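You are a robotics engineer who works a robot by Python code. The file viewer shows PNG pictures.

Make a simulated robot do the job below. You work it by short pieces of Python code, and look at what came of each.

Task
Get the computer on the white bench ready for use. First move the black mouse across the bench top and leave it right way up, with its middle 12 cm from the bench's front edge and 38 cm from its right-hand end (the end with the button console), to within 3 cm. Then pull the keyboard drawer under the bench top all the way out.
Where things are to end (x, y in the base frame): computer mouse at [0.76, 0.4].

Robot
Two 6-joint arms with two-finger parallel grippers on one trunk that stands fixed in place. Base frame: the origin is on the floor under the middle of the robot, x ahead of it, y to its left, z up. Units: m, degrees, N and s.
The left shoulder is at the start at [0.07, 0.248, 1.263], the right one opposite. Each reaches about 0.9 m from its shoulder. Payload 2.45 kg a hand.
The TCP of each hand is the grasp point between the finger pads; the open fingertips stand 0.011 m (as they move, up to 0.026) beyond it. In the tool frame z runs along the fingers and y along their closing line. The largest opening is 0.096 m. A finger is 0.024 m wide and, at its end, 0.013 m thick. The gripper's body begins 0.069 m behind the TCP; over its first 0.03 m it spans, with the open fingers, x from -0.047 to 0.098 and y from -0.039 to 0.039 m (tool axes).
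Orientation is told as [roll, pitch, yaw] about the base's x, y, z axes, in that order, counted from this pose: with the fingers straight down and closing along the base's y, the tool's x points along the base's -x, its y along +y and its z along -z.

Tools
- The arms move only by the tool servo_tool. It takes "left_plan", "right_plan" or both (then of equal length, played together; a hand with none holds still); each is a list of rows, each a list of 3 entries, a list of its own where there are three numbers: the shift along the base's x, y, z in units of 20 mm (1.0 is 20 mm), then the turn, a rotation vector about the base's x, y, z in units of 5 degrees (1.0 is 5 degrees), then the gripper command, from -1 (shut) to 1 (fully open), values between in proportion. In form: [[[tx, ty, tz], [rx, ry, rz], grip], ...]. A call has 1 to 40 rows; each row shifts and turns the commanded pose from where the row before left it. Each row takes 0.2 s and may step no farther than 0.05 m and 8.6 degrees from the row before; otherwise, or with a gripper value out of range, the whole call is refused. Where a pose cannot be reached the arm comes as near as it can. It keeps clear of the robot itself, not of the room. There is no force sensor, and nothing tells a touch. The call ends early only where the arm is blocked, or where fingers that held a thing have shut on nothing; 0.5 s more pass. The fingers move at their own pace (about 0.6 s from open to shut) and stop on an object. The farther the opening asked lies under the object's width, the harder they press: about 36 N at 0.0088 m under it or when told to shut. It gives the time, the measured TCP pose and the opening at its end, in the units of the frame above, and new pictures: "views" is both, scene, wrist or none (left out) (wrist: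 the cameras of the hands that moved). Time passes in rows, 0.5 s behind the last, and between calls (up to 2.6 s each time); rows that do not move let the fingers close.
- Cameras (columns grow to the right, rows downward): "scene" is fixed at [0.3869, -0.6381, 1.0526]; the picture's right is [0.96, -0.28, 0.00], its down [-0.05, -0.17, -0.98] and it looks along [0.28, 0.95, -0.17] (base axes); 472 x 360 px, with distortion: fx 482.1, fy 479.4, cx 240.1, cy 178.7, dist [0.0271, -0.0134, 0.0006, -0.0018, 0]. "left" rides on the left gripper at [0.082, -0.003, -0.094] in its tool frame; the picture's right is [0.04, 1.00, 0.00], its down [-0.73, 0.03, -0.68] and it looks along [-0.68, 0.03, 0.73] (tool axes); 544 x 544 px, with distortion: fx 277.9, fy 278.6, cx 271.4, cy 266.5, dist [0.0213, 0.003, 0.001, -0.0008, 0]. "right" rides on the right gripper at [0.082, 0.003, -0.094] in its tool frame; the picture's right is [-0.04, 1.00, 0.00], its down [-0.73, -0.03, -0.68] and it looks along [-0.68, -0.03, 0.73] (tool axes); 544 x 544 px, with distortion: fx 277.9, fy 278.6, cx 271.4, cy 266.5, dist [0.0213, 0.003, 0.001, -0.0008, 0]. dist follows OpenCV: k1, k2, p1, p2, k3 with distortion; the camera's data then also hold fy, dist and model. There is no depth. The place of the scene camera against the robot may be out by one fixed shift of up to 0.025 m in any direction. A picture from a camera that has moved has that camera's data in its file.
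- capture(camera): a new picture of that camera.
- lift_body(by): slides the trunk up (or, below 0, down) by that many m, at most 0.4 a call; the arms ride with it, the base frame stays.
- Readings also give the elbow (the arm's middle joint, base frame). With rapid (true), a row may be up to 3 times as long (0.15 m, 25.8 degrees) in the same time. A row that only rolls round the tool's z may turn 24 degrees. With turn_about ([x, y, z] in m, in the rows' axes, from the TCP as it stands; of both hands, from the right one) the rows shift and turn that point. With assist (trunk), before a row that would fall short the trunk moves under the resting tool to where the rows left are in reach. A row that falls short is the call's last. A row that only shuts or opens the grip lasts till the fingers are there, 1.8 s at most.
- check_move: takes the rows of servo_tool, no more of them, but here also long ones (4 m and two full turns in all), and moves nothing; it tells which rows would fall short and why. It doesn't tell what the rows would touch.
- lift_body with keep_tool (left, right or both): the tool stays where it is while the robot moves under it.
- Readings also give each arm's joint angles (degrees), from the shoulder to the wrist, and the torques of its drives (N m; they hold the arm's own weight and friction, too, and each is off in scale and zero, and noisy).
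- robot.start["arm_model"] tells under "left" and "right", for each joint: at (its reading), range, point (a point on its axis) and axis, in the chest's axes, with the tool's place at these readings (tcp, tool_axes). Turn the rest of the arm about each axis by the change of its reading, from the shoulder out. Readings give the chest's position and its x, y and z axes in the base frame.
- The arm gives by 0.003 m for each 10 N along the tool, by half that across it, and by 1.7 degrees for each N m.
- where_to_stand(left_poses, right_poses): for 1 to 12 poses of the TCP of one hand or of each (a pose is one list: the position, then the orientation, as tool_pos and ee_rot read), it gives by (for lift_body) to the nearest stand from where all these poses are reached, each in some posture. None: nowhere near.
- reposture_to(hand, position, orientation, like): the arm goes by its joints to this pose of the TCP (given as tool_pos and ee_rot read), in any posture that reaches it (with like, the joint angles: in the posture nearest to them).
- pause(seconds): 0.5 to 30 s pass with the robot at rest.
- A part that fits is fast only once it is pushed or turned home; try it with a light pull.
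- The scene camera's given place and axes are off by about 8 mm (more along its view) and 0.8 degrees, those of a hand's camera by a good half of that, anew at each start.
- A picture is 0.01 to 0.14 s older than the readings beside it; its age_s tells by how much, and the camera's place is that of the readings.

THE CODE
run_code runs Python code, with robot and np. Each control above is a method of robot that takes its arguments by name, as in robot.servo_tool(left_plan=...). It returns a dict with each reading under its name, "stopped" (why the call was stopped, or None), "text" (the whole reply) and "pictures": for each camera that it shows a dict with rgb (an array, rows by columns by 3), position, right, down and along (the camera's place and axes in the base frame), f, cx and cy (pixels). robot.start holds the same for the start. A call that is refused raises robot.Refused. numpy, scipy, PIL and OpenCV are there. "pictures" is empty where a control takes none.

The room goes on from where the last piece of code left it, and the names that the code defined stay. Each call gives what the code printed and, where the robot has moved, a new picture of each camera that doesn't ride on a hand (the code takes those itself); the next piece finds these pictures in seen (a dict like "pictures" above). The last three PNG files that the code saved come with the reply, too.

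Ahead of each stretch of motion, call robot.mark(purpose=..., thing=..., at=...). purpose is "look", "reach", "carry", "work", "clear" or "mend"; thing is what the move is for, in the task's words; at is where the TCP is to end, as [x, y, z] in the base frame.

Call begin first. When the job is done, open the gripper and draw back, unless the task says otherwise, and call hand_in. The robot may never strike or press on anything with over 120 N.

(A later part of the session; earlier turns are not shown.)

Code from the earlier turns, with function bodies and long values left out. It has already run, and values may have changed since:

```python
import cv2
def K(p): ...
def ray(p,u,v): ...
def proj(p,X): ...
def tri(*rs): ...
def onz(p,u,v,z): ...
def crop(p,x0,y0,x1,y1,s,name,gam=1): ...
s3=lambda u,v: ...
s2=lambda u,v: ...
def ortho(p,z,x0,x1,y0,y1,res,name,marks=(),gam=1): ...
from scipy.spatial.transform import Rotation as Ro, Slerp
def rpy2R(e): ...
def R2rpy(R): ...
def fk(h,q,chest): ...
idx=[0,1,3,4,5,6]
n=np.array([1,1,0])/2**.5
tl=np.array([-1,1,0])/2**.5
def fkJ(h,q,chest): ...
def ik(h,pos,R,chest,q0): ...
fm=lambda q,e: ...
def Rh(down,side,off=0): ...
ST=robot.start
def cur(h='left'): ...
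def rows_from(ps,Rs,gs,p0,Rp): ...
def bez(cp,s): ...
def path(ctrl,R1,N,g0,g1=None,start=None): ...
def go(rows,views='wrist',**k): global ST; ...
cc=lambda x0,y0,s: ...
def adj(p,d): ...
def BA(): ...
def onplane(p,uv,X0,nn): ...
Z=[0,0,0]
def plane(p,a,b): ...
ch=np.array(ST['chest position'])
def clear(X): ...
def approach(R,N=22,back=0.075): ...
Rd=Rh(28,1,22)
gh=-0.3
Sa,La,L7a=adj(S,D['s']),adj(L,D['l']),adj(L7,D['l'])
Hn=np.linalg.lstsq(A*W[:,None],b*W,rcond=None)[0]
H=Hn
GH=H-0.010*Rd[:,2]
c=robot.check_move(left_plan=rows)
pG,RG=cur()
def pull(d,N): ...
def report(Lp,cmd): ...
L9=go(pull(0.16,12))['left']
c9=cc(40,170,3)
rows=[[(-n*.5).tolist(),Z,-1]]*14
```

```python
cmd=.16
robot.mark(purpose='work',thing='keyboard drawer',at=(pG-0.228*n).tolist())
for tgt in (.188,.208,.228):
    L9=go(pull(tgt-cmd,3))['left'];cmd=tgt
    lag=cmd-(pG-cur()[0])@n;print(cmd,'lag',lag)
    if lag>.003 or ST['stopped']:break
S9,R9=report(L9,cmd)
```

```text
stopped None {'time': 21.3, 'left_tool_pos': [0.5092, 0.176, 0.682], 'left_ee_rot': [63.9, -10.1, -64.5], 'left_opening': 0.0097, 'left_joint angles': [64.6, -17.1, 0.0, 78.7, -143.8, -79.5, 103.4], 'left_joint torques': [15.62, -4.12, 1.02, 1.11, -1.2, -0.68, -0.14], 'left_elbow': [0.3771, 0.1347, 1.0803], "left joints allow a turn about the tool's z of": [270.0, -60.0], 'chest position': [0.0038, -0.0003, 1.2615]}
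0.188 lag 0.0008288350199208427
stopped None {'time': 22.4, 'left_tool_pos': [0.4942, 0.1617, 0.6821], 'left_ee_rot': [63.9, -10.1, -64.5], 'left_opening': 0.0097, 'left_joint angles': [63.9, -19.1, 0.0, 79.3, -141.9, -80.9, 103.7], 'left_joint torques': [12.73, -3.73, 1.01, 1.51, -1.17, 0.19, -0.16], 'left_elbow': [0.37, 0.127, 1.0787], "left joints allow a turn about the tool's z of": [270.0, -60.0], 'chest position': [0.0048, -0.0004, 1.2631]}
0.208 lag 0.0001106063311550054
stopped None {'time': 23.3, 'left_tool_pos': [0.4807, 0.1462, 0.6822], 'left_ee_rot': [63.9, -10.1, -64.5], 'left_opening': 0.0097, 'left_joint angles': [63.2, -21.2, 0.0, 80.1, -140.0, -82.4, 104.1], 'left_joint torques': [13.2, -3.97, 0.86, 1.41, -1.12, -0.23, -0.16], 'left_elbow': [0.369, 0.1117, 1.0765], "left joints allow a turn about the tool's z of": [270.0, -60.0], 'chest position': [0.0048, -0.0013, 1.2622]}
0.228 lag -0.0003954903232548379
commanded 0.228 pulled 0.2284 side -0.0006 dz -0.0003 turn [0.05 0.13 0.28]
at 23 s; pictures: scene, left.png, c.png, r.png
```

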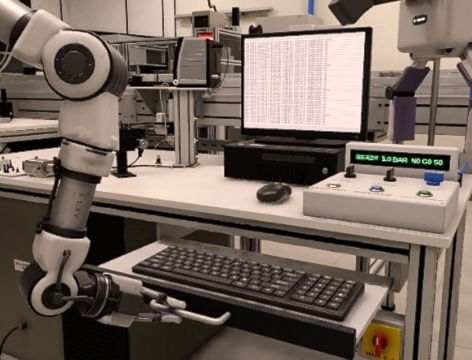

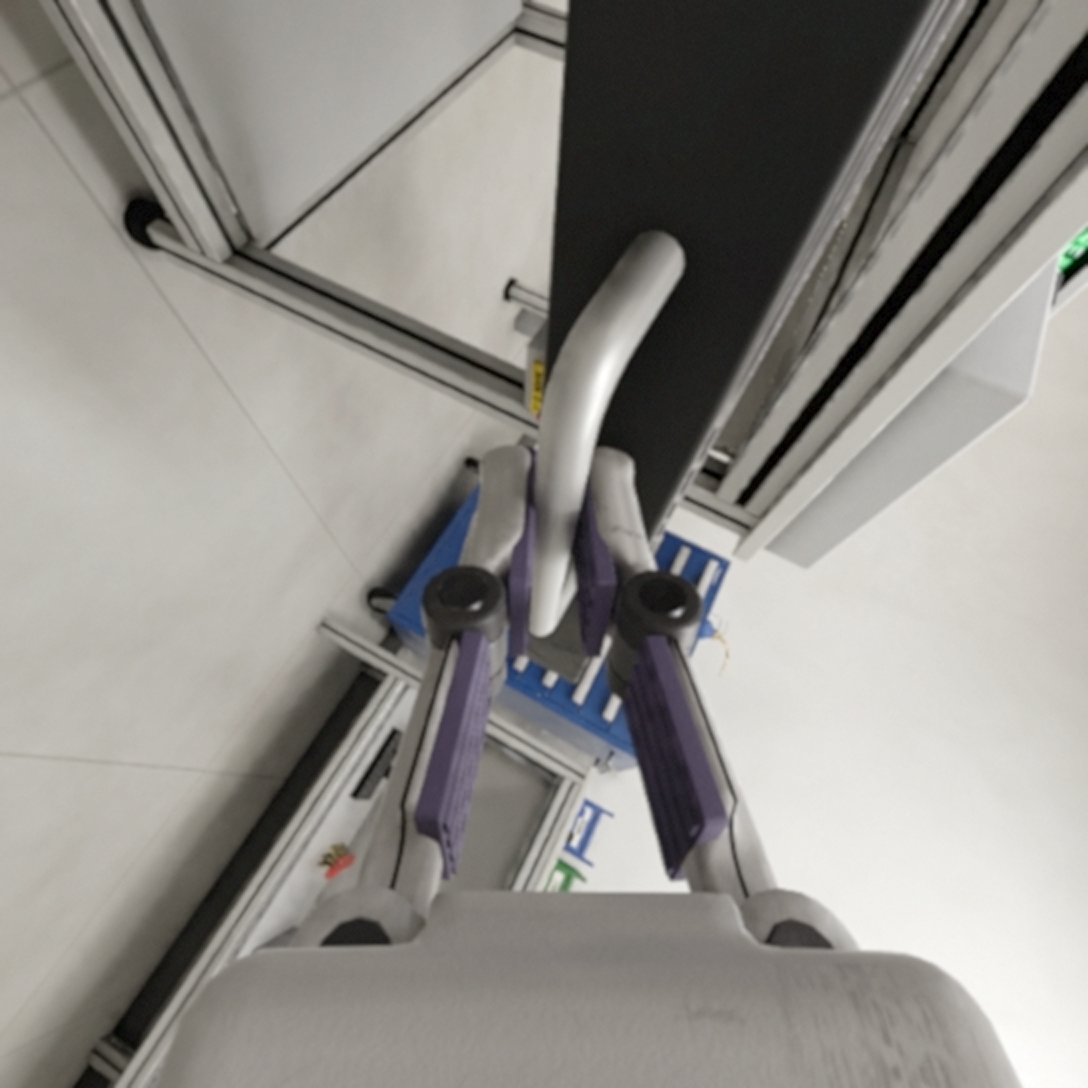

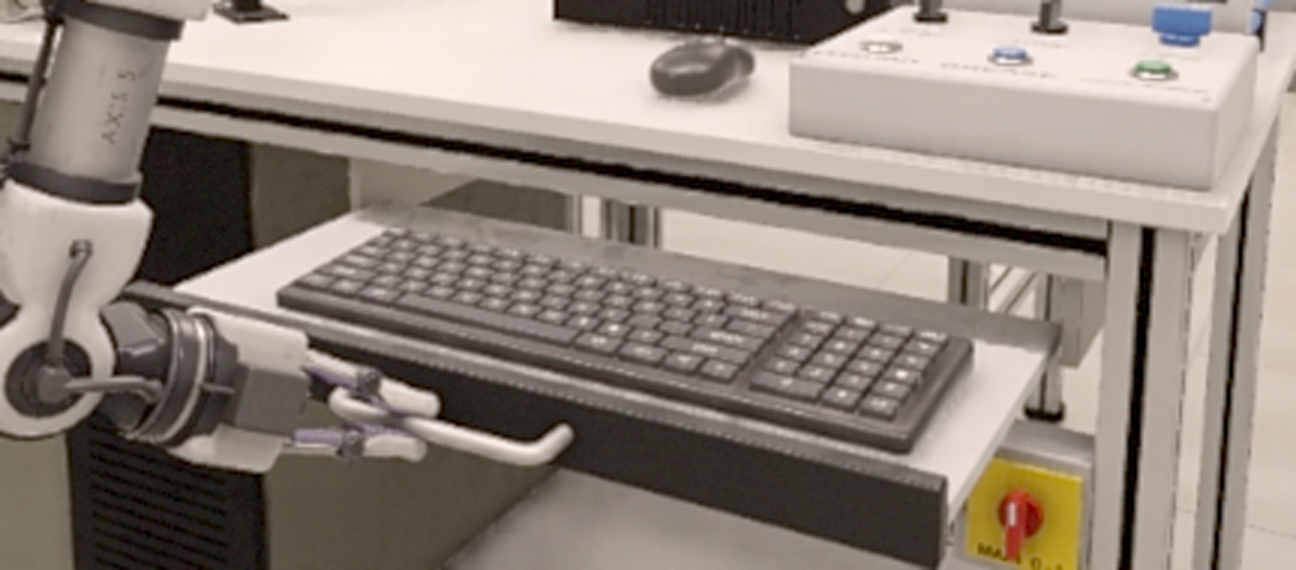

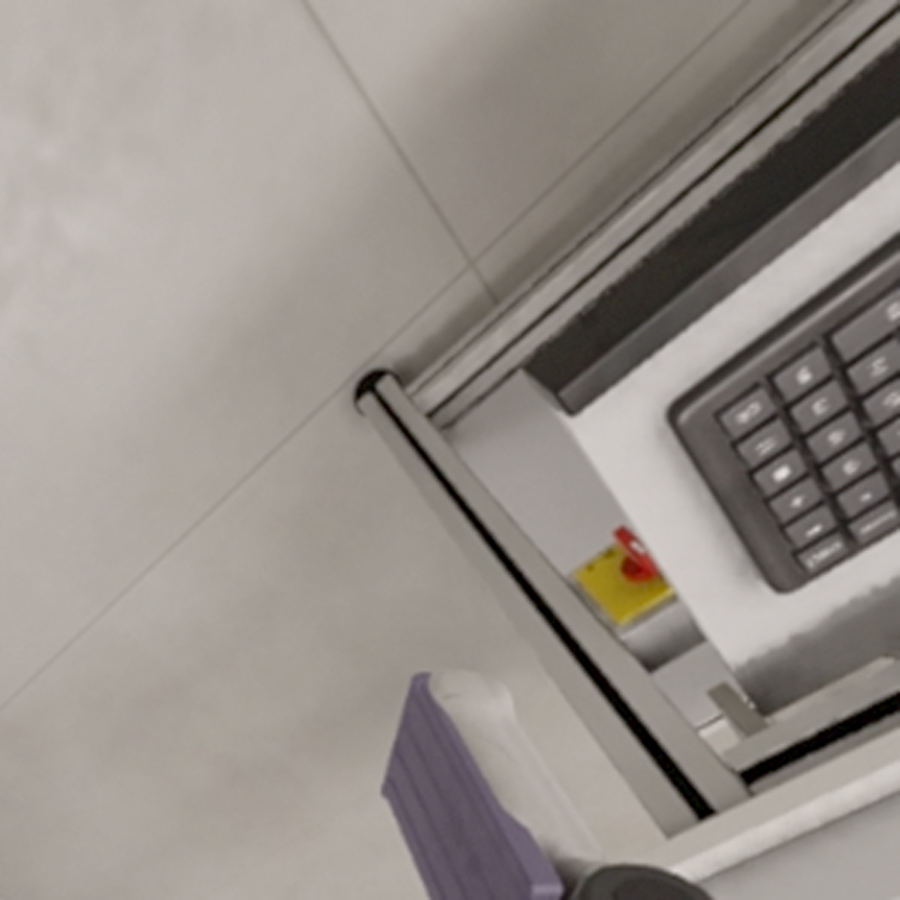

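```python
def hp(d,off):
    R=Rh(28,1,off);return H-n*d-0.010*R[:,2],R
def seg(d0,o0,d1,o1,N):
    s=0.5-0.5*np.cos(np.pi*np.arange(1,N+1)/N)
    PR=[hp(d0+(d1-d0)*x,o0+(o1-o0)*x) for x in s]
    return rows_from([a for a,b in PR],[b for a,b in PR],[-1]*N,*hp(d0,o0))
for way in ([(.228,22),(.246,28),(.261,33),(.277,38),(.292,42),(.308,47)],[(.228,22),(.246,26),(.261,30),(.277,34),(.292,39),(.308,44)]):
    rows=sum([seg(*a,*b,4) for a,b in zip(way[:-1],way[1:])],[])
    print(robot.check_move(left_plan=rows)['text'])
    q=ST['left_joint angles']
    for a in way:
        q,e=ik('left',*hp(*a),ch,q);print(a,q.round(1))
```

```text
left hand would fall short: row 19 (row 19: joint 4 at its end (1 is at the shoulder); short by 0.004 m and 3.0 degrees; another posture of the arm reaches the last pose; with assist the robot looks for a place from which the rows are in reach)
(0.228, 22) [  62.8  -20.9    0.    79.4 -140.3  -81.6  103.7]
(0.246, 28) [  61.3  -20.4    0.    81.4 -146.9  -86.1  106. ]
(0.261, 33) [  59.9  -19.7    0.    82.5 -152.5  -89.8  107.1]
(0.277, 38) [  58.3  -19.     0.    83.1 -158.   -93.4  107.5]
(0.292, 42) [  56.9  -18.6    0.    83.4 -162.3  -96.2  107.3]
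(0.308, 47) [  55.2  -17.7    0.    83.2 -168.1  -99.1  106.6]
every row is in reach
(0.228, 22) [  62.8  -20.9    0.    79.4 -140.3  -81.6  103.7]
(0.246, 26) [  61.6  -21.2    0.    81.  -144.1  -84.9  105.5]
(0.261, 30) [  60.4  -21.1    0.    82.1 -148.3  -88.1  106.6]
(0.277, 34) [  59.   -20.9    0.    82.8 -152.3  -91.3  107.2]
(0.292, 39) [  57.4  -20.     0.    83.3 -158.   -94.8  107.4]
(0.308, 44) [  55.7  -19.2    0.    83.4 -163.7  -98.   107. ]
at 23 s; pictures: scene
```

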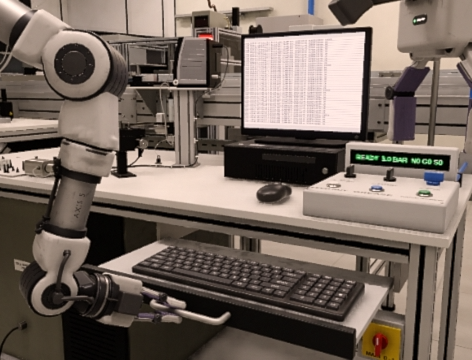

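```python
way=[(.228,22),(.246,27),(.262,31),(.278,35),(.293,39.5),(.308,44)]
robot.mark(purpose='work',thing='keyboard drawer',at=hp(*way[2])[0].tolist())
for i in (1,2):
    L10=go(seg(*way[i-1],*way[i],4))['left']
    p,R=cur();pe,Re=hp(*way[i]);lag=(p-pe)@n
    print(way[i],'lag',lag,p-pe,np.degrees(Ro.from_matrix(R@Re.T).as_rotvec()).round(2))
    if lag>.003 or ST['stopped']:break
S10,R10=report(L10,way[i][0])
```

```text
stopped None {'time': 24.3, 'left_tool_pos': [0.4719, 0.139, 0.6814], 'left_ee_rot': [64.6, -12.2, -68.4], 'left_opening': 0.0097, 'left_joint angles': [62.2, -20.9, 0.0, 81.7, -144.7, -85.6, 106.0], 'left_joint torques': [8.96, -9.86, 0.75, 4.21, -2.87, 0.07, 0.01], 'left_elbow': [0.3661, 0.1141, 1.0698], "left joints allow a turn about the tool's z of": [270.0, -60.0], 'chest position': [0.0081, 0.0008, 1.2619]}
(0.246, 27) lag 0.005963266216417686 [ 0.0041712   0.00426213 -0.00027289] [0.08 0.08 0.81]
commanded 0.246 pulled 0.2397 side 0.0006 dz -0.0011 turn [-1.6  -1.33 -3.48]
at 24 s; pictures: scene, left.png, c.png, r.png
```

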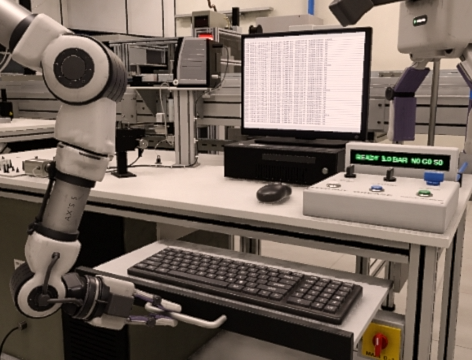

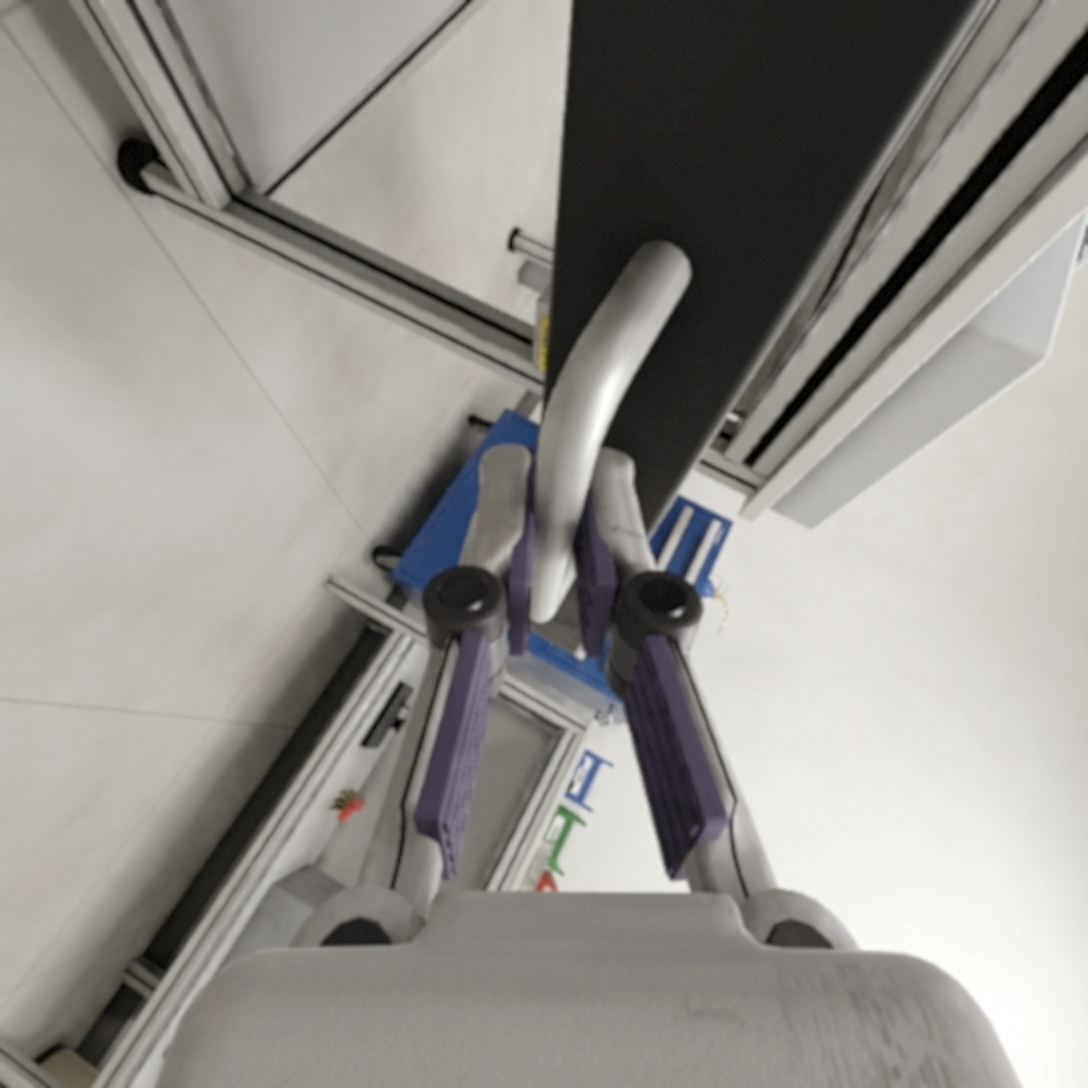

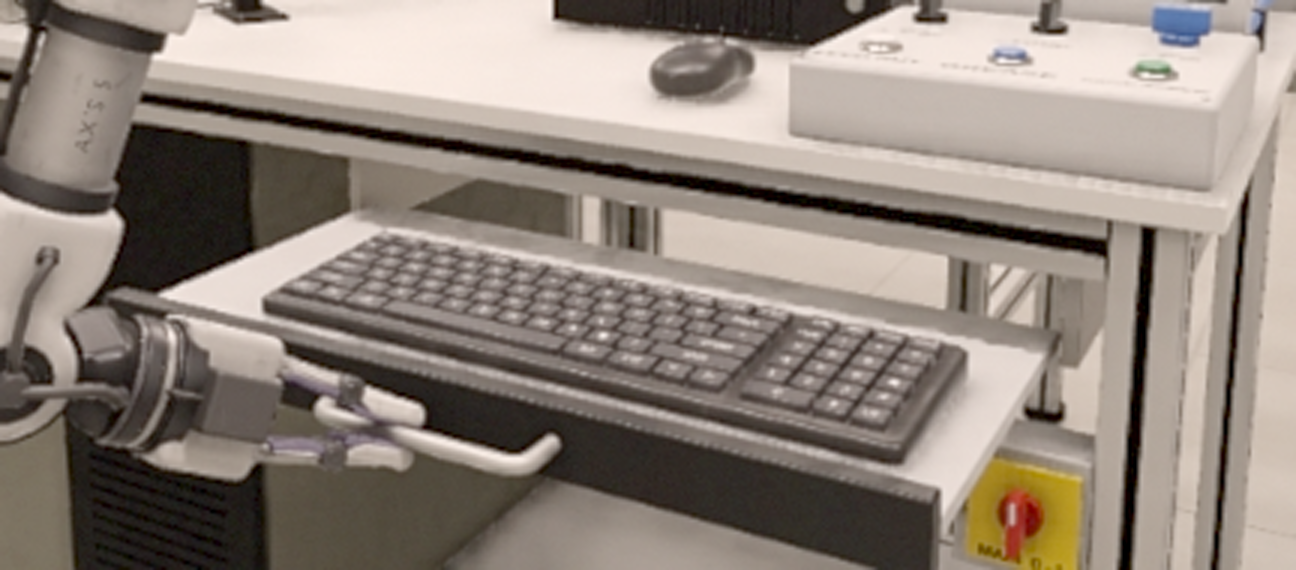

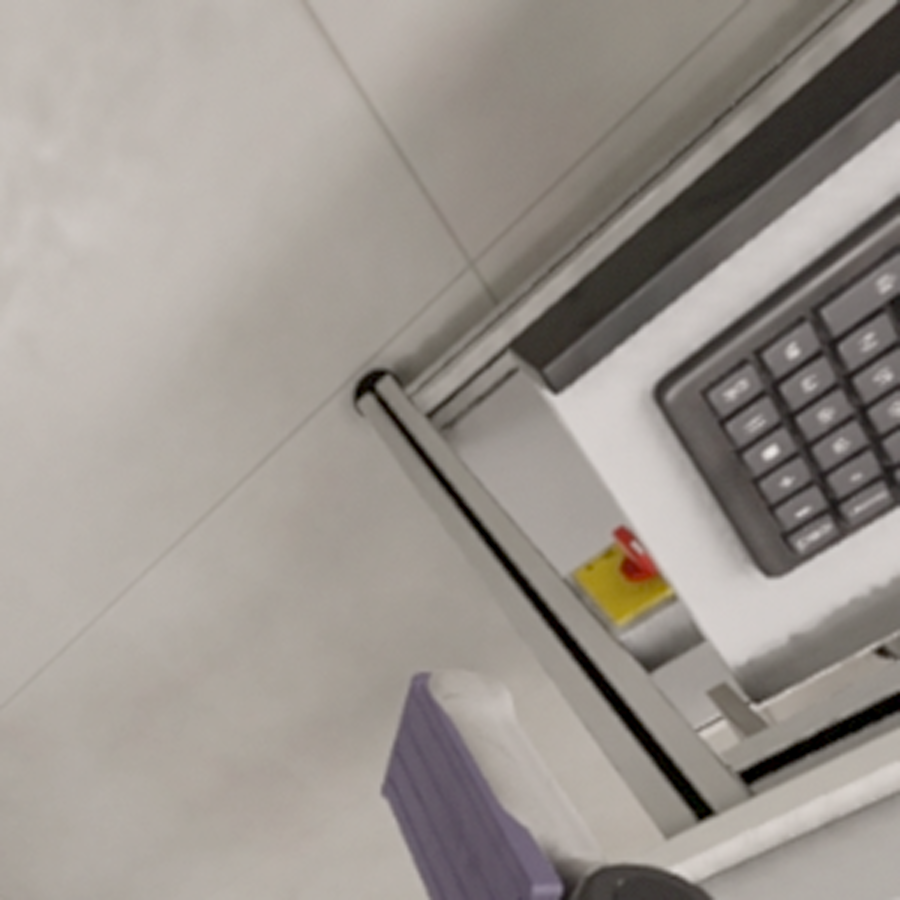

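```python
_,_,J=fkJ('left',np.array(ST['left_joint angles']),ch)
dt=(np.array(ST['left_joint torques'])-np.array([13.2,-3.97,.86,1.41,-1.12,-.23,-.16]))[idx]
F=np.linalg.lstsq(J[:3].T,dt,rcond=None)[0];print('extra force',F,F@n,J[:3].T@F-dt)
p0,Rp=hp(.246,27)
z0=Rh(28,1,0)[:,2]
Re=Rh(34,1,38)
pe=p0-0.05*n+0.07*tl+[0,0,.14]
N=13;s=0.5-0.5*np.cos(np.pi*np.arange(1,N+1)/N)
ps=[bez([p0,p0-0.06*z0,p0-0.05*z0+0.01*tl+[0,0,.02],pe],x) for x in s]
Rs=list(Slerp([0,1],Ro.from_matrix([Rp,Re]))(1-(1-s)**4).as_matrix())
gs=np.interp(s,[0.6,1],[-.375,1])
Hb=H-.24*n;q=ST['left_joint angles']
for p,R,g in zip(ps,Rs,gs):
    ho=(g+1)*.024
    fp=np.array([[x,sg*(ho+y),z] for x in(-.012,.012) for sg in(-1,1) for y in(0,.013) for z in np.linspace(-.03,.026,15)])
    X=p+fp@R.T-Hb;q,e=ik('left',p,R,ch,q)
    print(fm(q,e),'bar clr %.3f  max n %.3f  max tl %.3f'%(np.hypot(X@n,X[:,2]).min()-.005,(X@n).max(),(X@tl).max()))
rows=[[Z,Z,-.375]]+rows_from(ps,Rs,gs,p0,Rp)
print(robot.check_move(left_plan=rows)['text'])
```

```text
extra force [-10.07651699  -7.88852094   3.60806591] -12.703200138134655 [-0.1232303  -0.17685341 -0.35089719  0.73627623 -0.01721548 -0.17003742]
[62, -21, 82, -146, -86, 106] bar clr 0.007  max n 0.022  max tl 0.029
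[62, -21, 84, -148, -87, 108] bar clr 0.007  max n 0.016  max tl 0.030
[63, -21, 86, -150, -88, 110] bar clr 0.008  max n 0.008  max tl 0.031
[64, -22, 89, -152, -90, 112] bar clr 0.016  max n -0.002  max tl 0.033
[65, -22, 93, -154, -91, 114] bar clr 0.028  max n -0.010  max tl 0.036
[66, -23, 96, -154, -93, 116] bar clr 0.037  max n -0.016  max tl 0.041
[68, -23, 100, -155, -95, 118] bar clr 0.047  max n -0.019  max tl 0.049
[69, -24, 105, -154, -98, 120] bar clr 0.058  max n -0.018  max tl 0.059
[71, -25, 110, -153, -100, 122] bar clr 0.069  max n -0.014  max tl 0.070
[73, -25, 115, -153, -103, 124] bar clr 0.081  max n -0.011  max tl 0.082
[74, -26, 119, -152, -105, 127] bar clr 0.092  max n -0.008  max tl 0.093
[75, -26, 122, -151, -107, 128] bar clr 0.100  max n -0.007  max tl 0.100
[76, -26, 123, -151, -107, 129] bar clr 0.103  max n -0.007  max tl 0.102
left hand would fall short: row 8, 9, 10, 11, 12, 13, 14 (row 8: the arm would meet the robot's body; short by 0.016 m and 1.0 degrees; the last pose is in reach with the trunk moved by 0.05 m; with assist the robot looks for a place from which the rows are in reach)
at 24 s; pictures: scene
```

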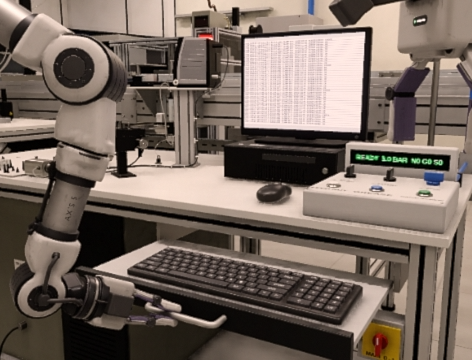

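```python
Re=Rh(34,1,42)
pe=p0-0.04*n+0.12*tl+[0,0,.12]
ps=[bez([p0,p0-0.06*z0,p0-0.045*z0+0.025*tl+[0,0,.01],pe],x) for x in s]
Rs=list(Slerp([0,1],Ro.from_matrix([Rp,Re]))(1-(1-s)**4).as_matrix())
q=ST['left_joint angles'];ok=True
for p,R,g in zip(ps,Rs,gs):
    ho=(g+1)*.024
    fp=np.array([[x,sg*(ho+y),z] for x in(-.012,.012) for sg in(-1,1) for y in(0,.013) for z in np.linspace(-.03,.026,15)]+[[.11,y,-.075] for y in(-.03,.03)])
    X=p+fp@R.T-Hb;q,e=ik('left',p,R,ch,q);cl=np.hypot(X@n,X[:,2]).min()-.005
    ok&=cl>.004 and (X@n).max()<.028
    print(fm(q,e),'bar clr %.3f  max n %.3f'%(cl,(X@n).max()))
rows=[[Z,Z,-.375]]+rows_from(ps,Rs,gs,p0,Rp)
c=robot.check_move(left_plan=rows)['text'];print(c,ok)
if ok and 'every row' in c:
    robot.mark(purpose='clear',thing='keyboard drawer',at=pe.tolist())
    L11=go(rows)['left']
    S11,R11=report(L11,0)
    a=cv2.cvtColor(R10['rgb'][70:200,410:544],cv2.COLOR_RGB2GRAY).astype(np.float32);b=cv2.cvtColor(R11['rgb'][70:200,410:544],cv2.COLOR_RGB2GRAY).astype(np.float32)
    print('drawer shift px',cv2.findTransformECC(a,b,np.eye(2,3,dtype=np.float32),cv2.MOTION_TRANSLATION))
    m=onz(Sa,*c9(702,68),0.8175);cn=onz(Sa,*s3(1348,710),0.802);print('mouse',m,'from edge',(m-cn)@n,'from end',(m-cn)@tl)
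```

```text
[62, -21, 82, -146, -86, 106] bar clr 0.007  max n 0.022
[62, -21, 84, -149, -87, 108] bar clr 0.007  max n 0.016
[62, -21, 87, -152, -89, 110] bar clr 0.007  max n 0.008
[63, -20, 89, -156, -91, 112] bar clr 0.015  max n -0.001
[63, -20, 92, -159, -94, 114] bar clr 0.024  max n -0.009
[64, -19, 96, -161, -97, 115] bar clr 0.033  max n -0.014
[65, -19, 100, -163, -100, 116] bar clr 0.040  max n -0.016
[65, -18, 104, -164, -104, 117] bar clr 0.048  max n -0.013
[66, -17, 109, -165, -108, 118] bar clr 0.056  max n -0.008
[67, -15, 114, -166, -112, 119] bar clr 0.066  max n -0.003
[67, -13, 118, -168, -116, 119] bar clr 0.074  max n 0.000
[67, -12, 121, -169, -119, 119] bar clr 0.080  max n 0.002
[67, -12, 122, -169, -119, 119] bar clr 0.083  max n 0.003
left hand would fall short: row 11, 14 (row 11: joint 4 at its end (1 is at the shoulder); short by 0.018 m and 1.0 degrees; the last pose is in reach with the trunk moved by 0.05 m; with assist the robot looks for a place from which the rows are in reach) True
at 24 s; pictures: scene
```

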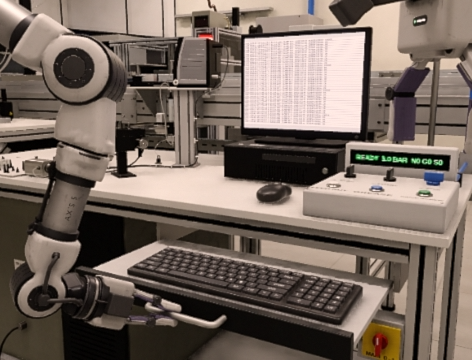

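```python
pe=p0-0.04*n+0.13*tl+[0,0,.13]
ps=[bez([p0,p0-0.06*z0,p0-0.045*z0+0.025*tl+[0,0,.01],pe],x) for x in s]
Rs=[Rh(28+22*x,1,float(bez([27,42,36,32],x))) for x in s]
q=ST['left_joint angles'];ok=True
for p,R,g in zip(ps,Rs,gs):
    ho=(g+1)*.024
    fp=np.array([[x,sg*(ho+y),z] for x in(-.012,.012) for sg in(-1,1) for y in(0,.013) for z in np.linspace(-.03,.026,15)]+[[.11,y,-.075] for y in(-.03,.03)])
    X=p+fp@R.T-Hb;q,e=ik('left',p,R,ch,q);cl=np.hypot(X@n,X[:,2]).min()-.005
    ok&=cl>.004 and (X@n).max()<.028
    print(fm(q,e),'bar clr %.3f  max n %.3f'%(cl,(X@n).max()))
rows=[[Z,Z,-.375]]+rows_from(ps,Rs,gs,p0,Rp)
c=robot.check_move(left_plan=rows)['text'];print(c,ok)
if ok and 'every row' in c:
    robot.mark(purpose='clear',thing='keyboard drawer',at=pe.tolist())
    L11=go(rows)['left']
    S11,R11=report(L11,0)
    a=cv2.cvtColor(R10['rgb'][70:200,410:544],cv2.COLOR_RGB2GRAY).astype(np.float32);b=cv2.cvtColor(R11['rgb'][70:200,410:544],cv2.COLOR_RGB2GRAY).astype(np.float32)
    print('drawer shift px',cv2.findTransformECC(a,b,np.eye(2,3,dtype=np.float32),cv2.MOTION_TRANSLATION))
    m=onz(Sa,*c9(702,68),0.8175);cn=onz(Sa,*s3(1348,710),0.802);print('mouse',m,'from edge',(m-cn)@n,'from end',(m-cn)@tl)
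```

```text
[62, -21, 82, -146, -86, 106] bar clr 0.007  max n 0.022
[62, -21, 84, -148, -87, 108] bar clr 0.007  max n 0.016
[63, -21, 87, -150, -88, 110] bar clr 0.007  max n 0.008
[64, -21, 90, -153, -89, 113] bar clr 0.014  max n -0.001
[65, -21, 94, -155, -90, 116] bar clr 0.023  max n -0.008
[67, -21, 98, -157, -91, 119] bar clr 0.033  max n -0.013
[69, -21, 104, -158, -92, 122] bar clr 0.042  max n -0.015
[71, -21, 110, -159, -94, 126] bar clr 0.052  max n -0.011
[73, -20, 116, -161, -95, 129] bar clr 0.065  max n -0.004
[75, -19, 122, -162, -97, 131] bar clr 0.078  max n 0.002
[76, -17, 127, -164, -100, 133] bar clr 0.091  max n 0.007
[77, -16, 130, -165, -102, 133] bar clr 0.101  max n 0.010
[77, -15, 132, -166, -102, 133] bar clr 0.104  max n 0.011
every row is in reach True
stopped None {'time': 27.9, 'left_tool_pos': [0.3478, 0.1968, 0.813], 'left_ee_rot': [44.8, -23.9, -66.8], 'left_opening': 0.0933, 'left_joint angles': [77.3, -16.8, 0.0, 132.1, -164.0, -102.9, 134.4], 'left_joint torques': [13.11, -0.5, 1.09, 5.4, -0.21, -0.78, -0.03], 'left_elbow': [0.4154, 0.1393, 1.1536], "left joints allow a turn about the tool's z of": [0.0, 0.0], 'chest position': [0.005, 0.0002, 1.2617]}
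commanded 0 pulled 0.2866 side 0.1292 dz 0.1305 turn [-19.93  11.22  -7.62]
drawer shift px (0.9945099098371178, array([[1.        , 0.        , 0.29352415],
       [0.        , 1.        , 0.38336232]], dtype=float32))
mouse [0.7592 0.3956 0.8175] from edge 0.11688475093013631 from end 0.38501964235607505
at 28 s; pictures: scene, left.png, c.png, r.png
```

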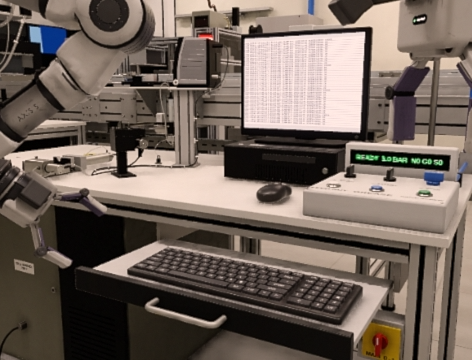

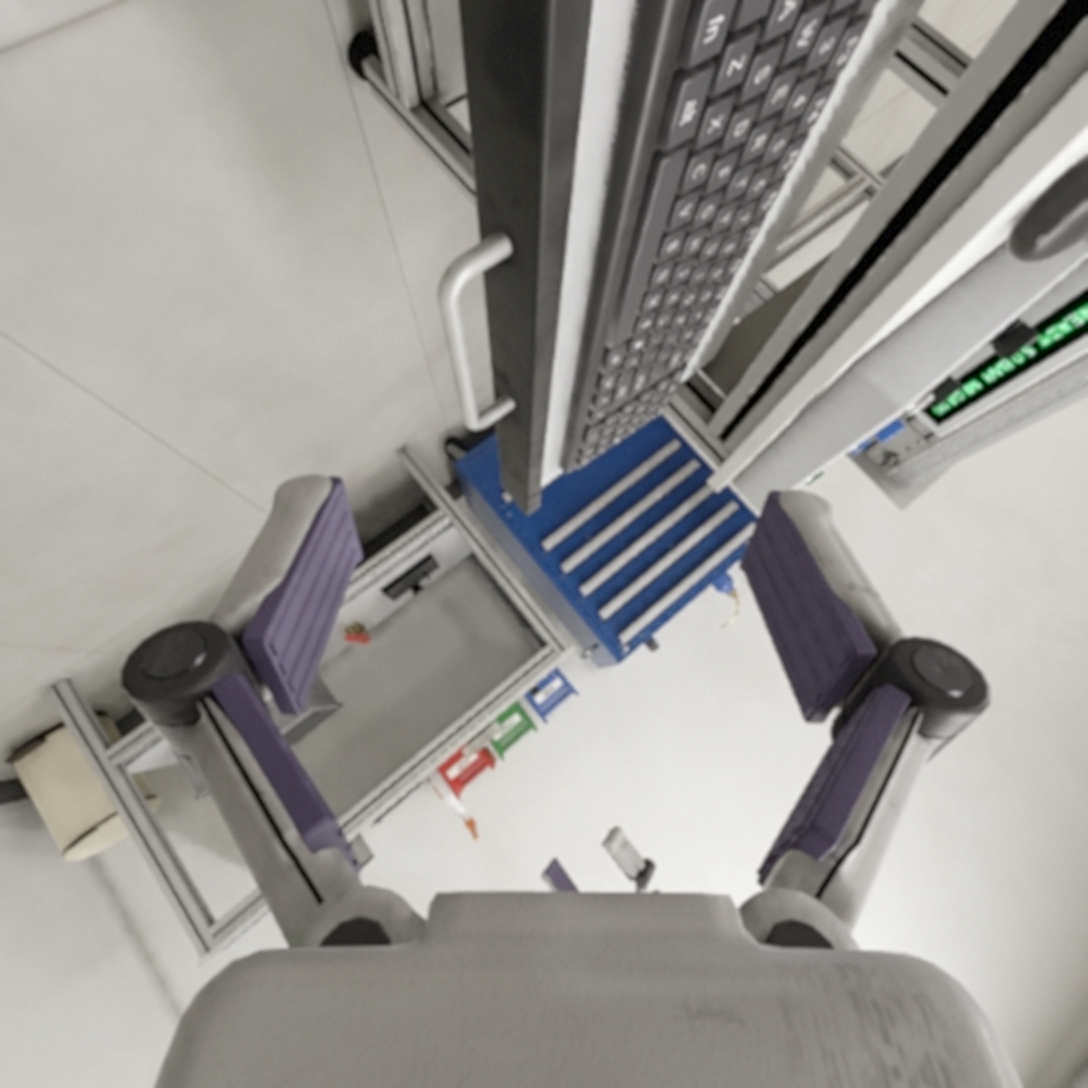

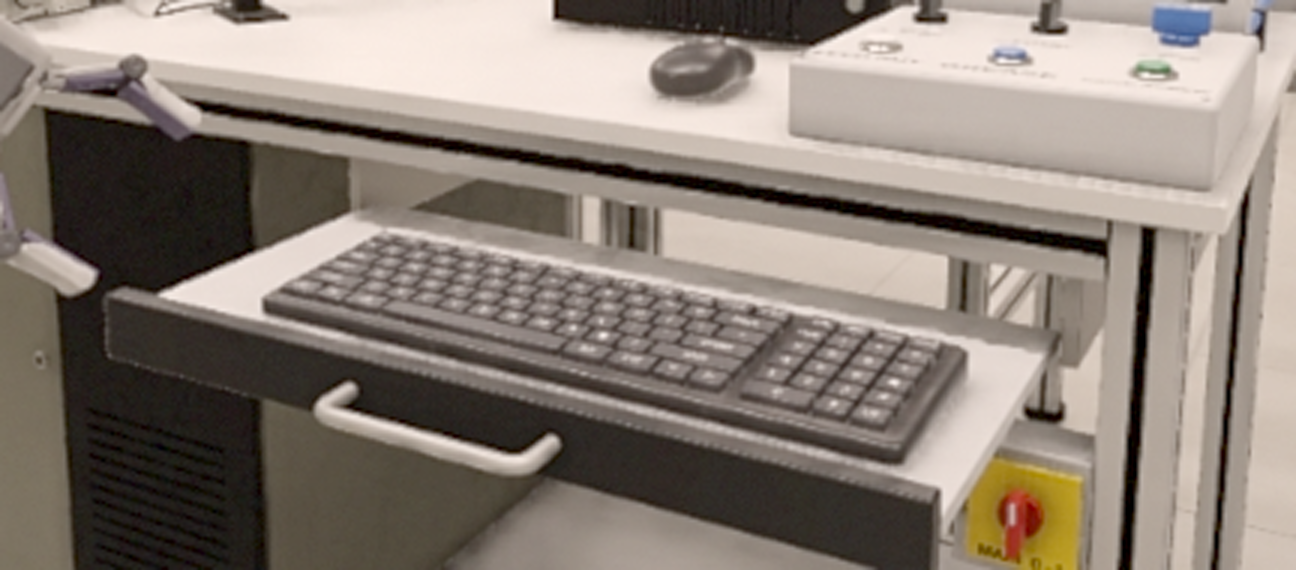

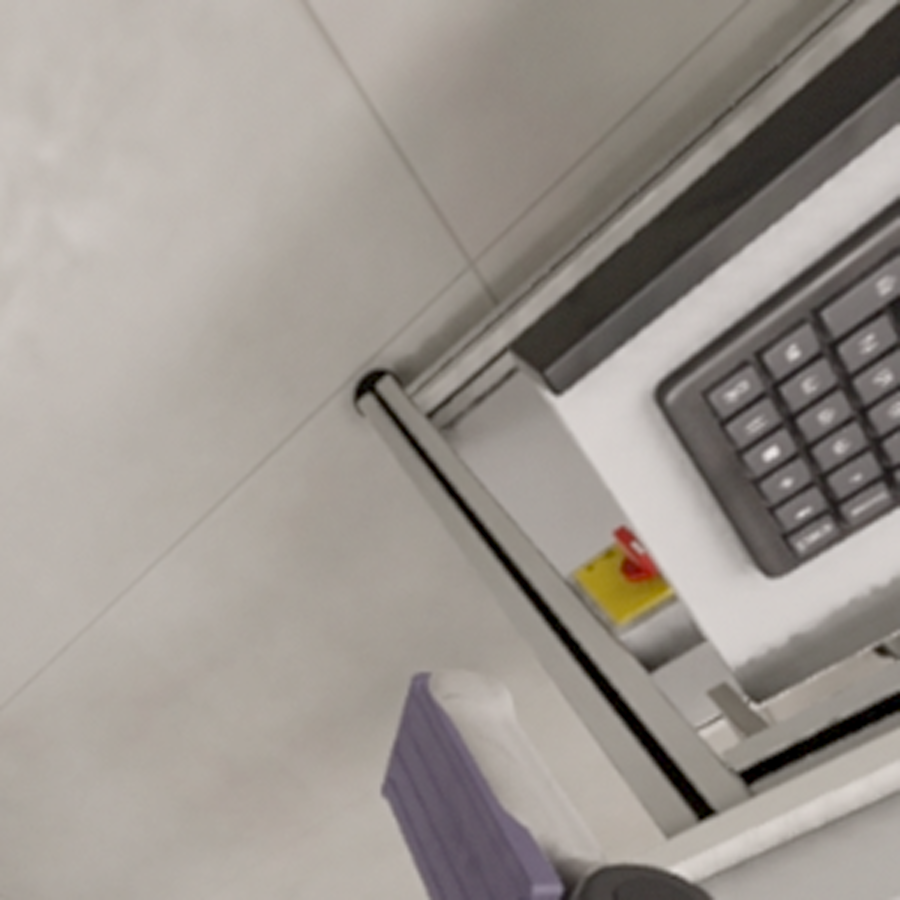

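Request:
hand_in()

```text
Handed in.
```

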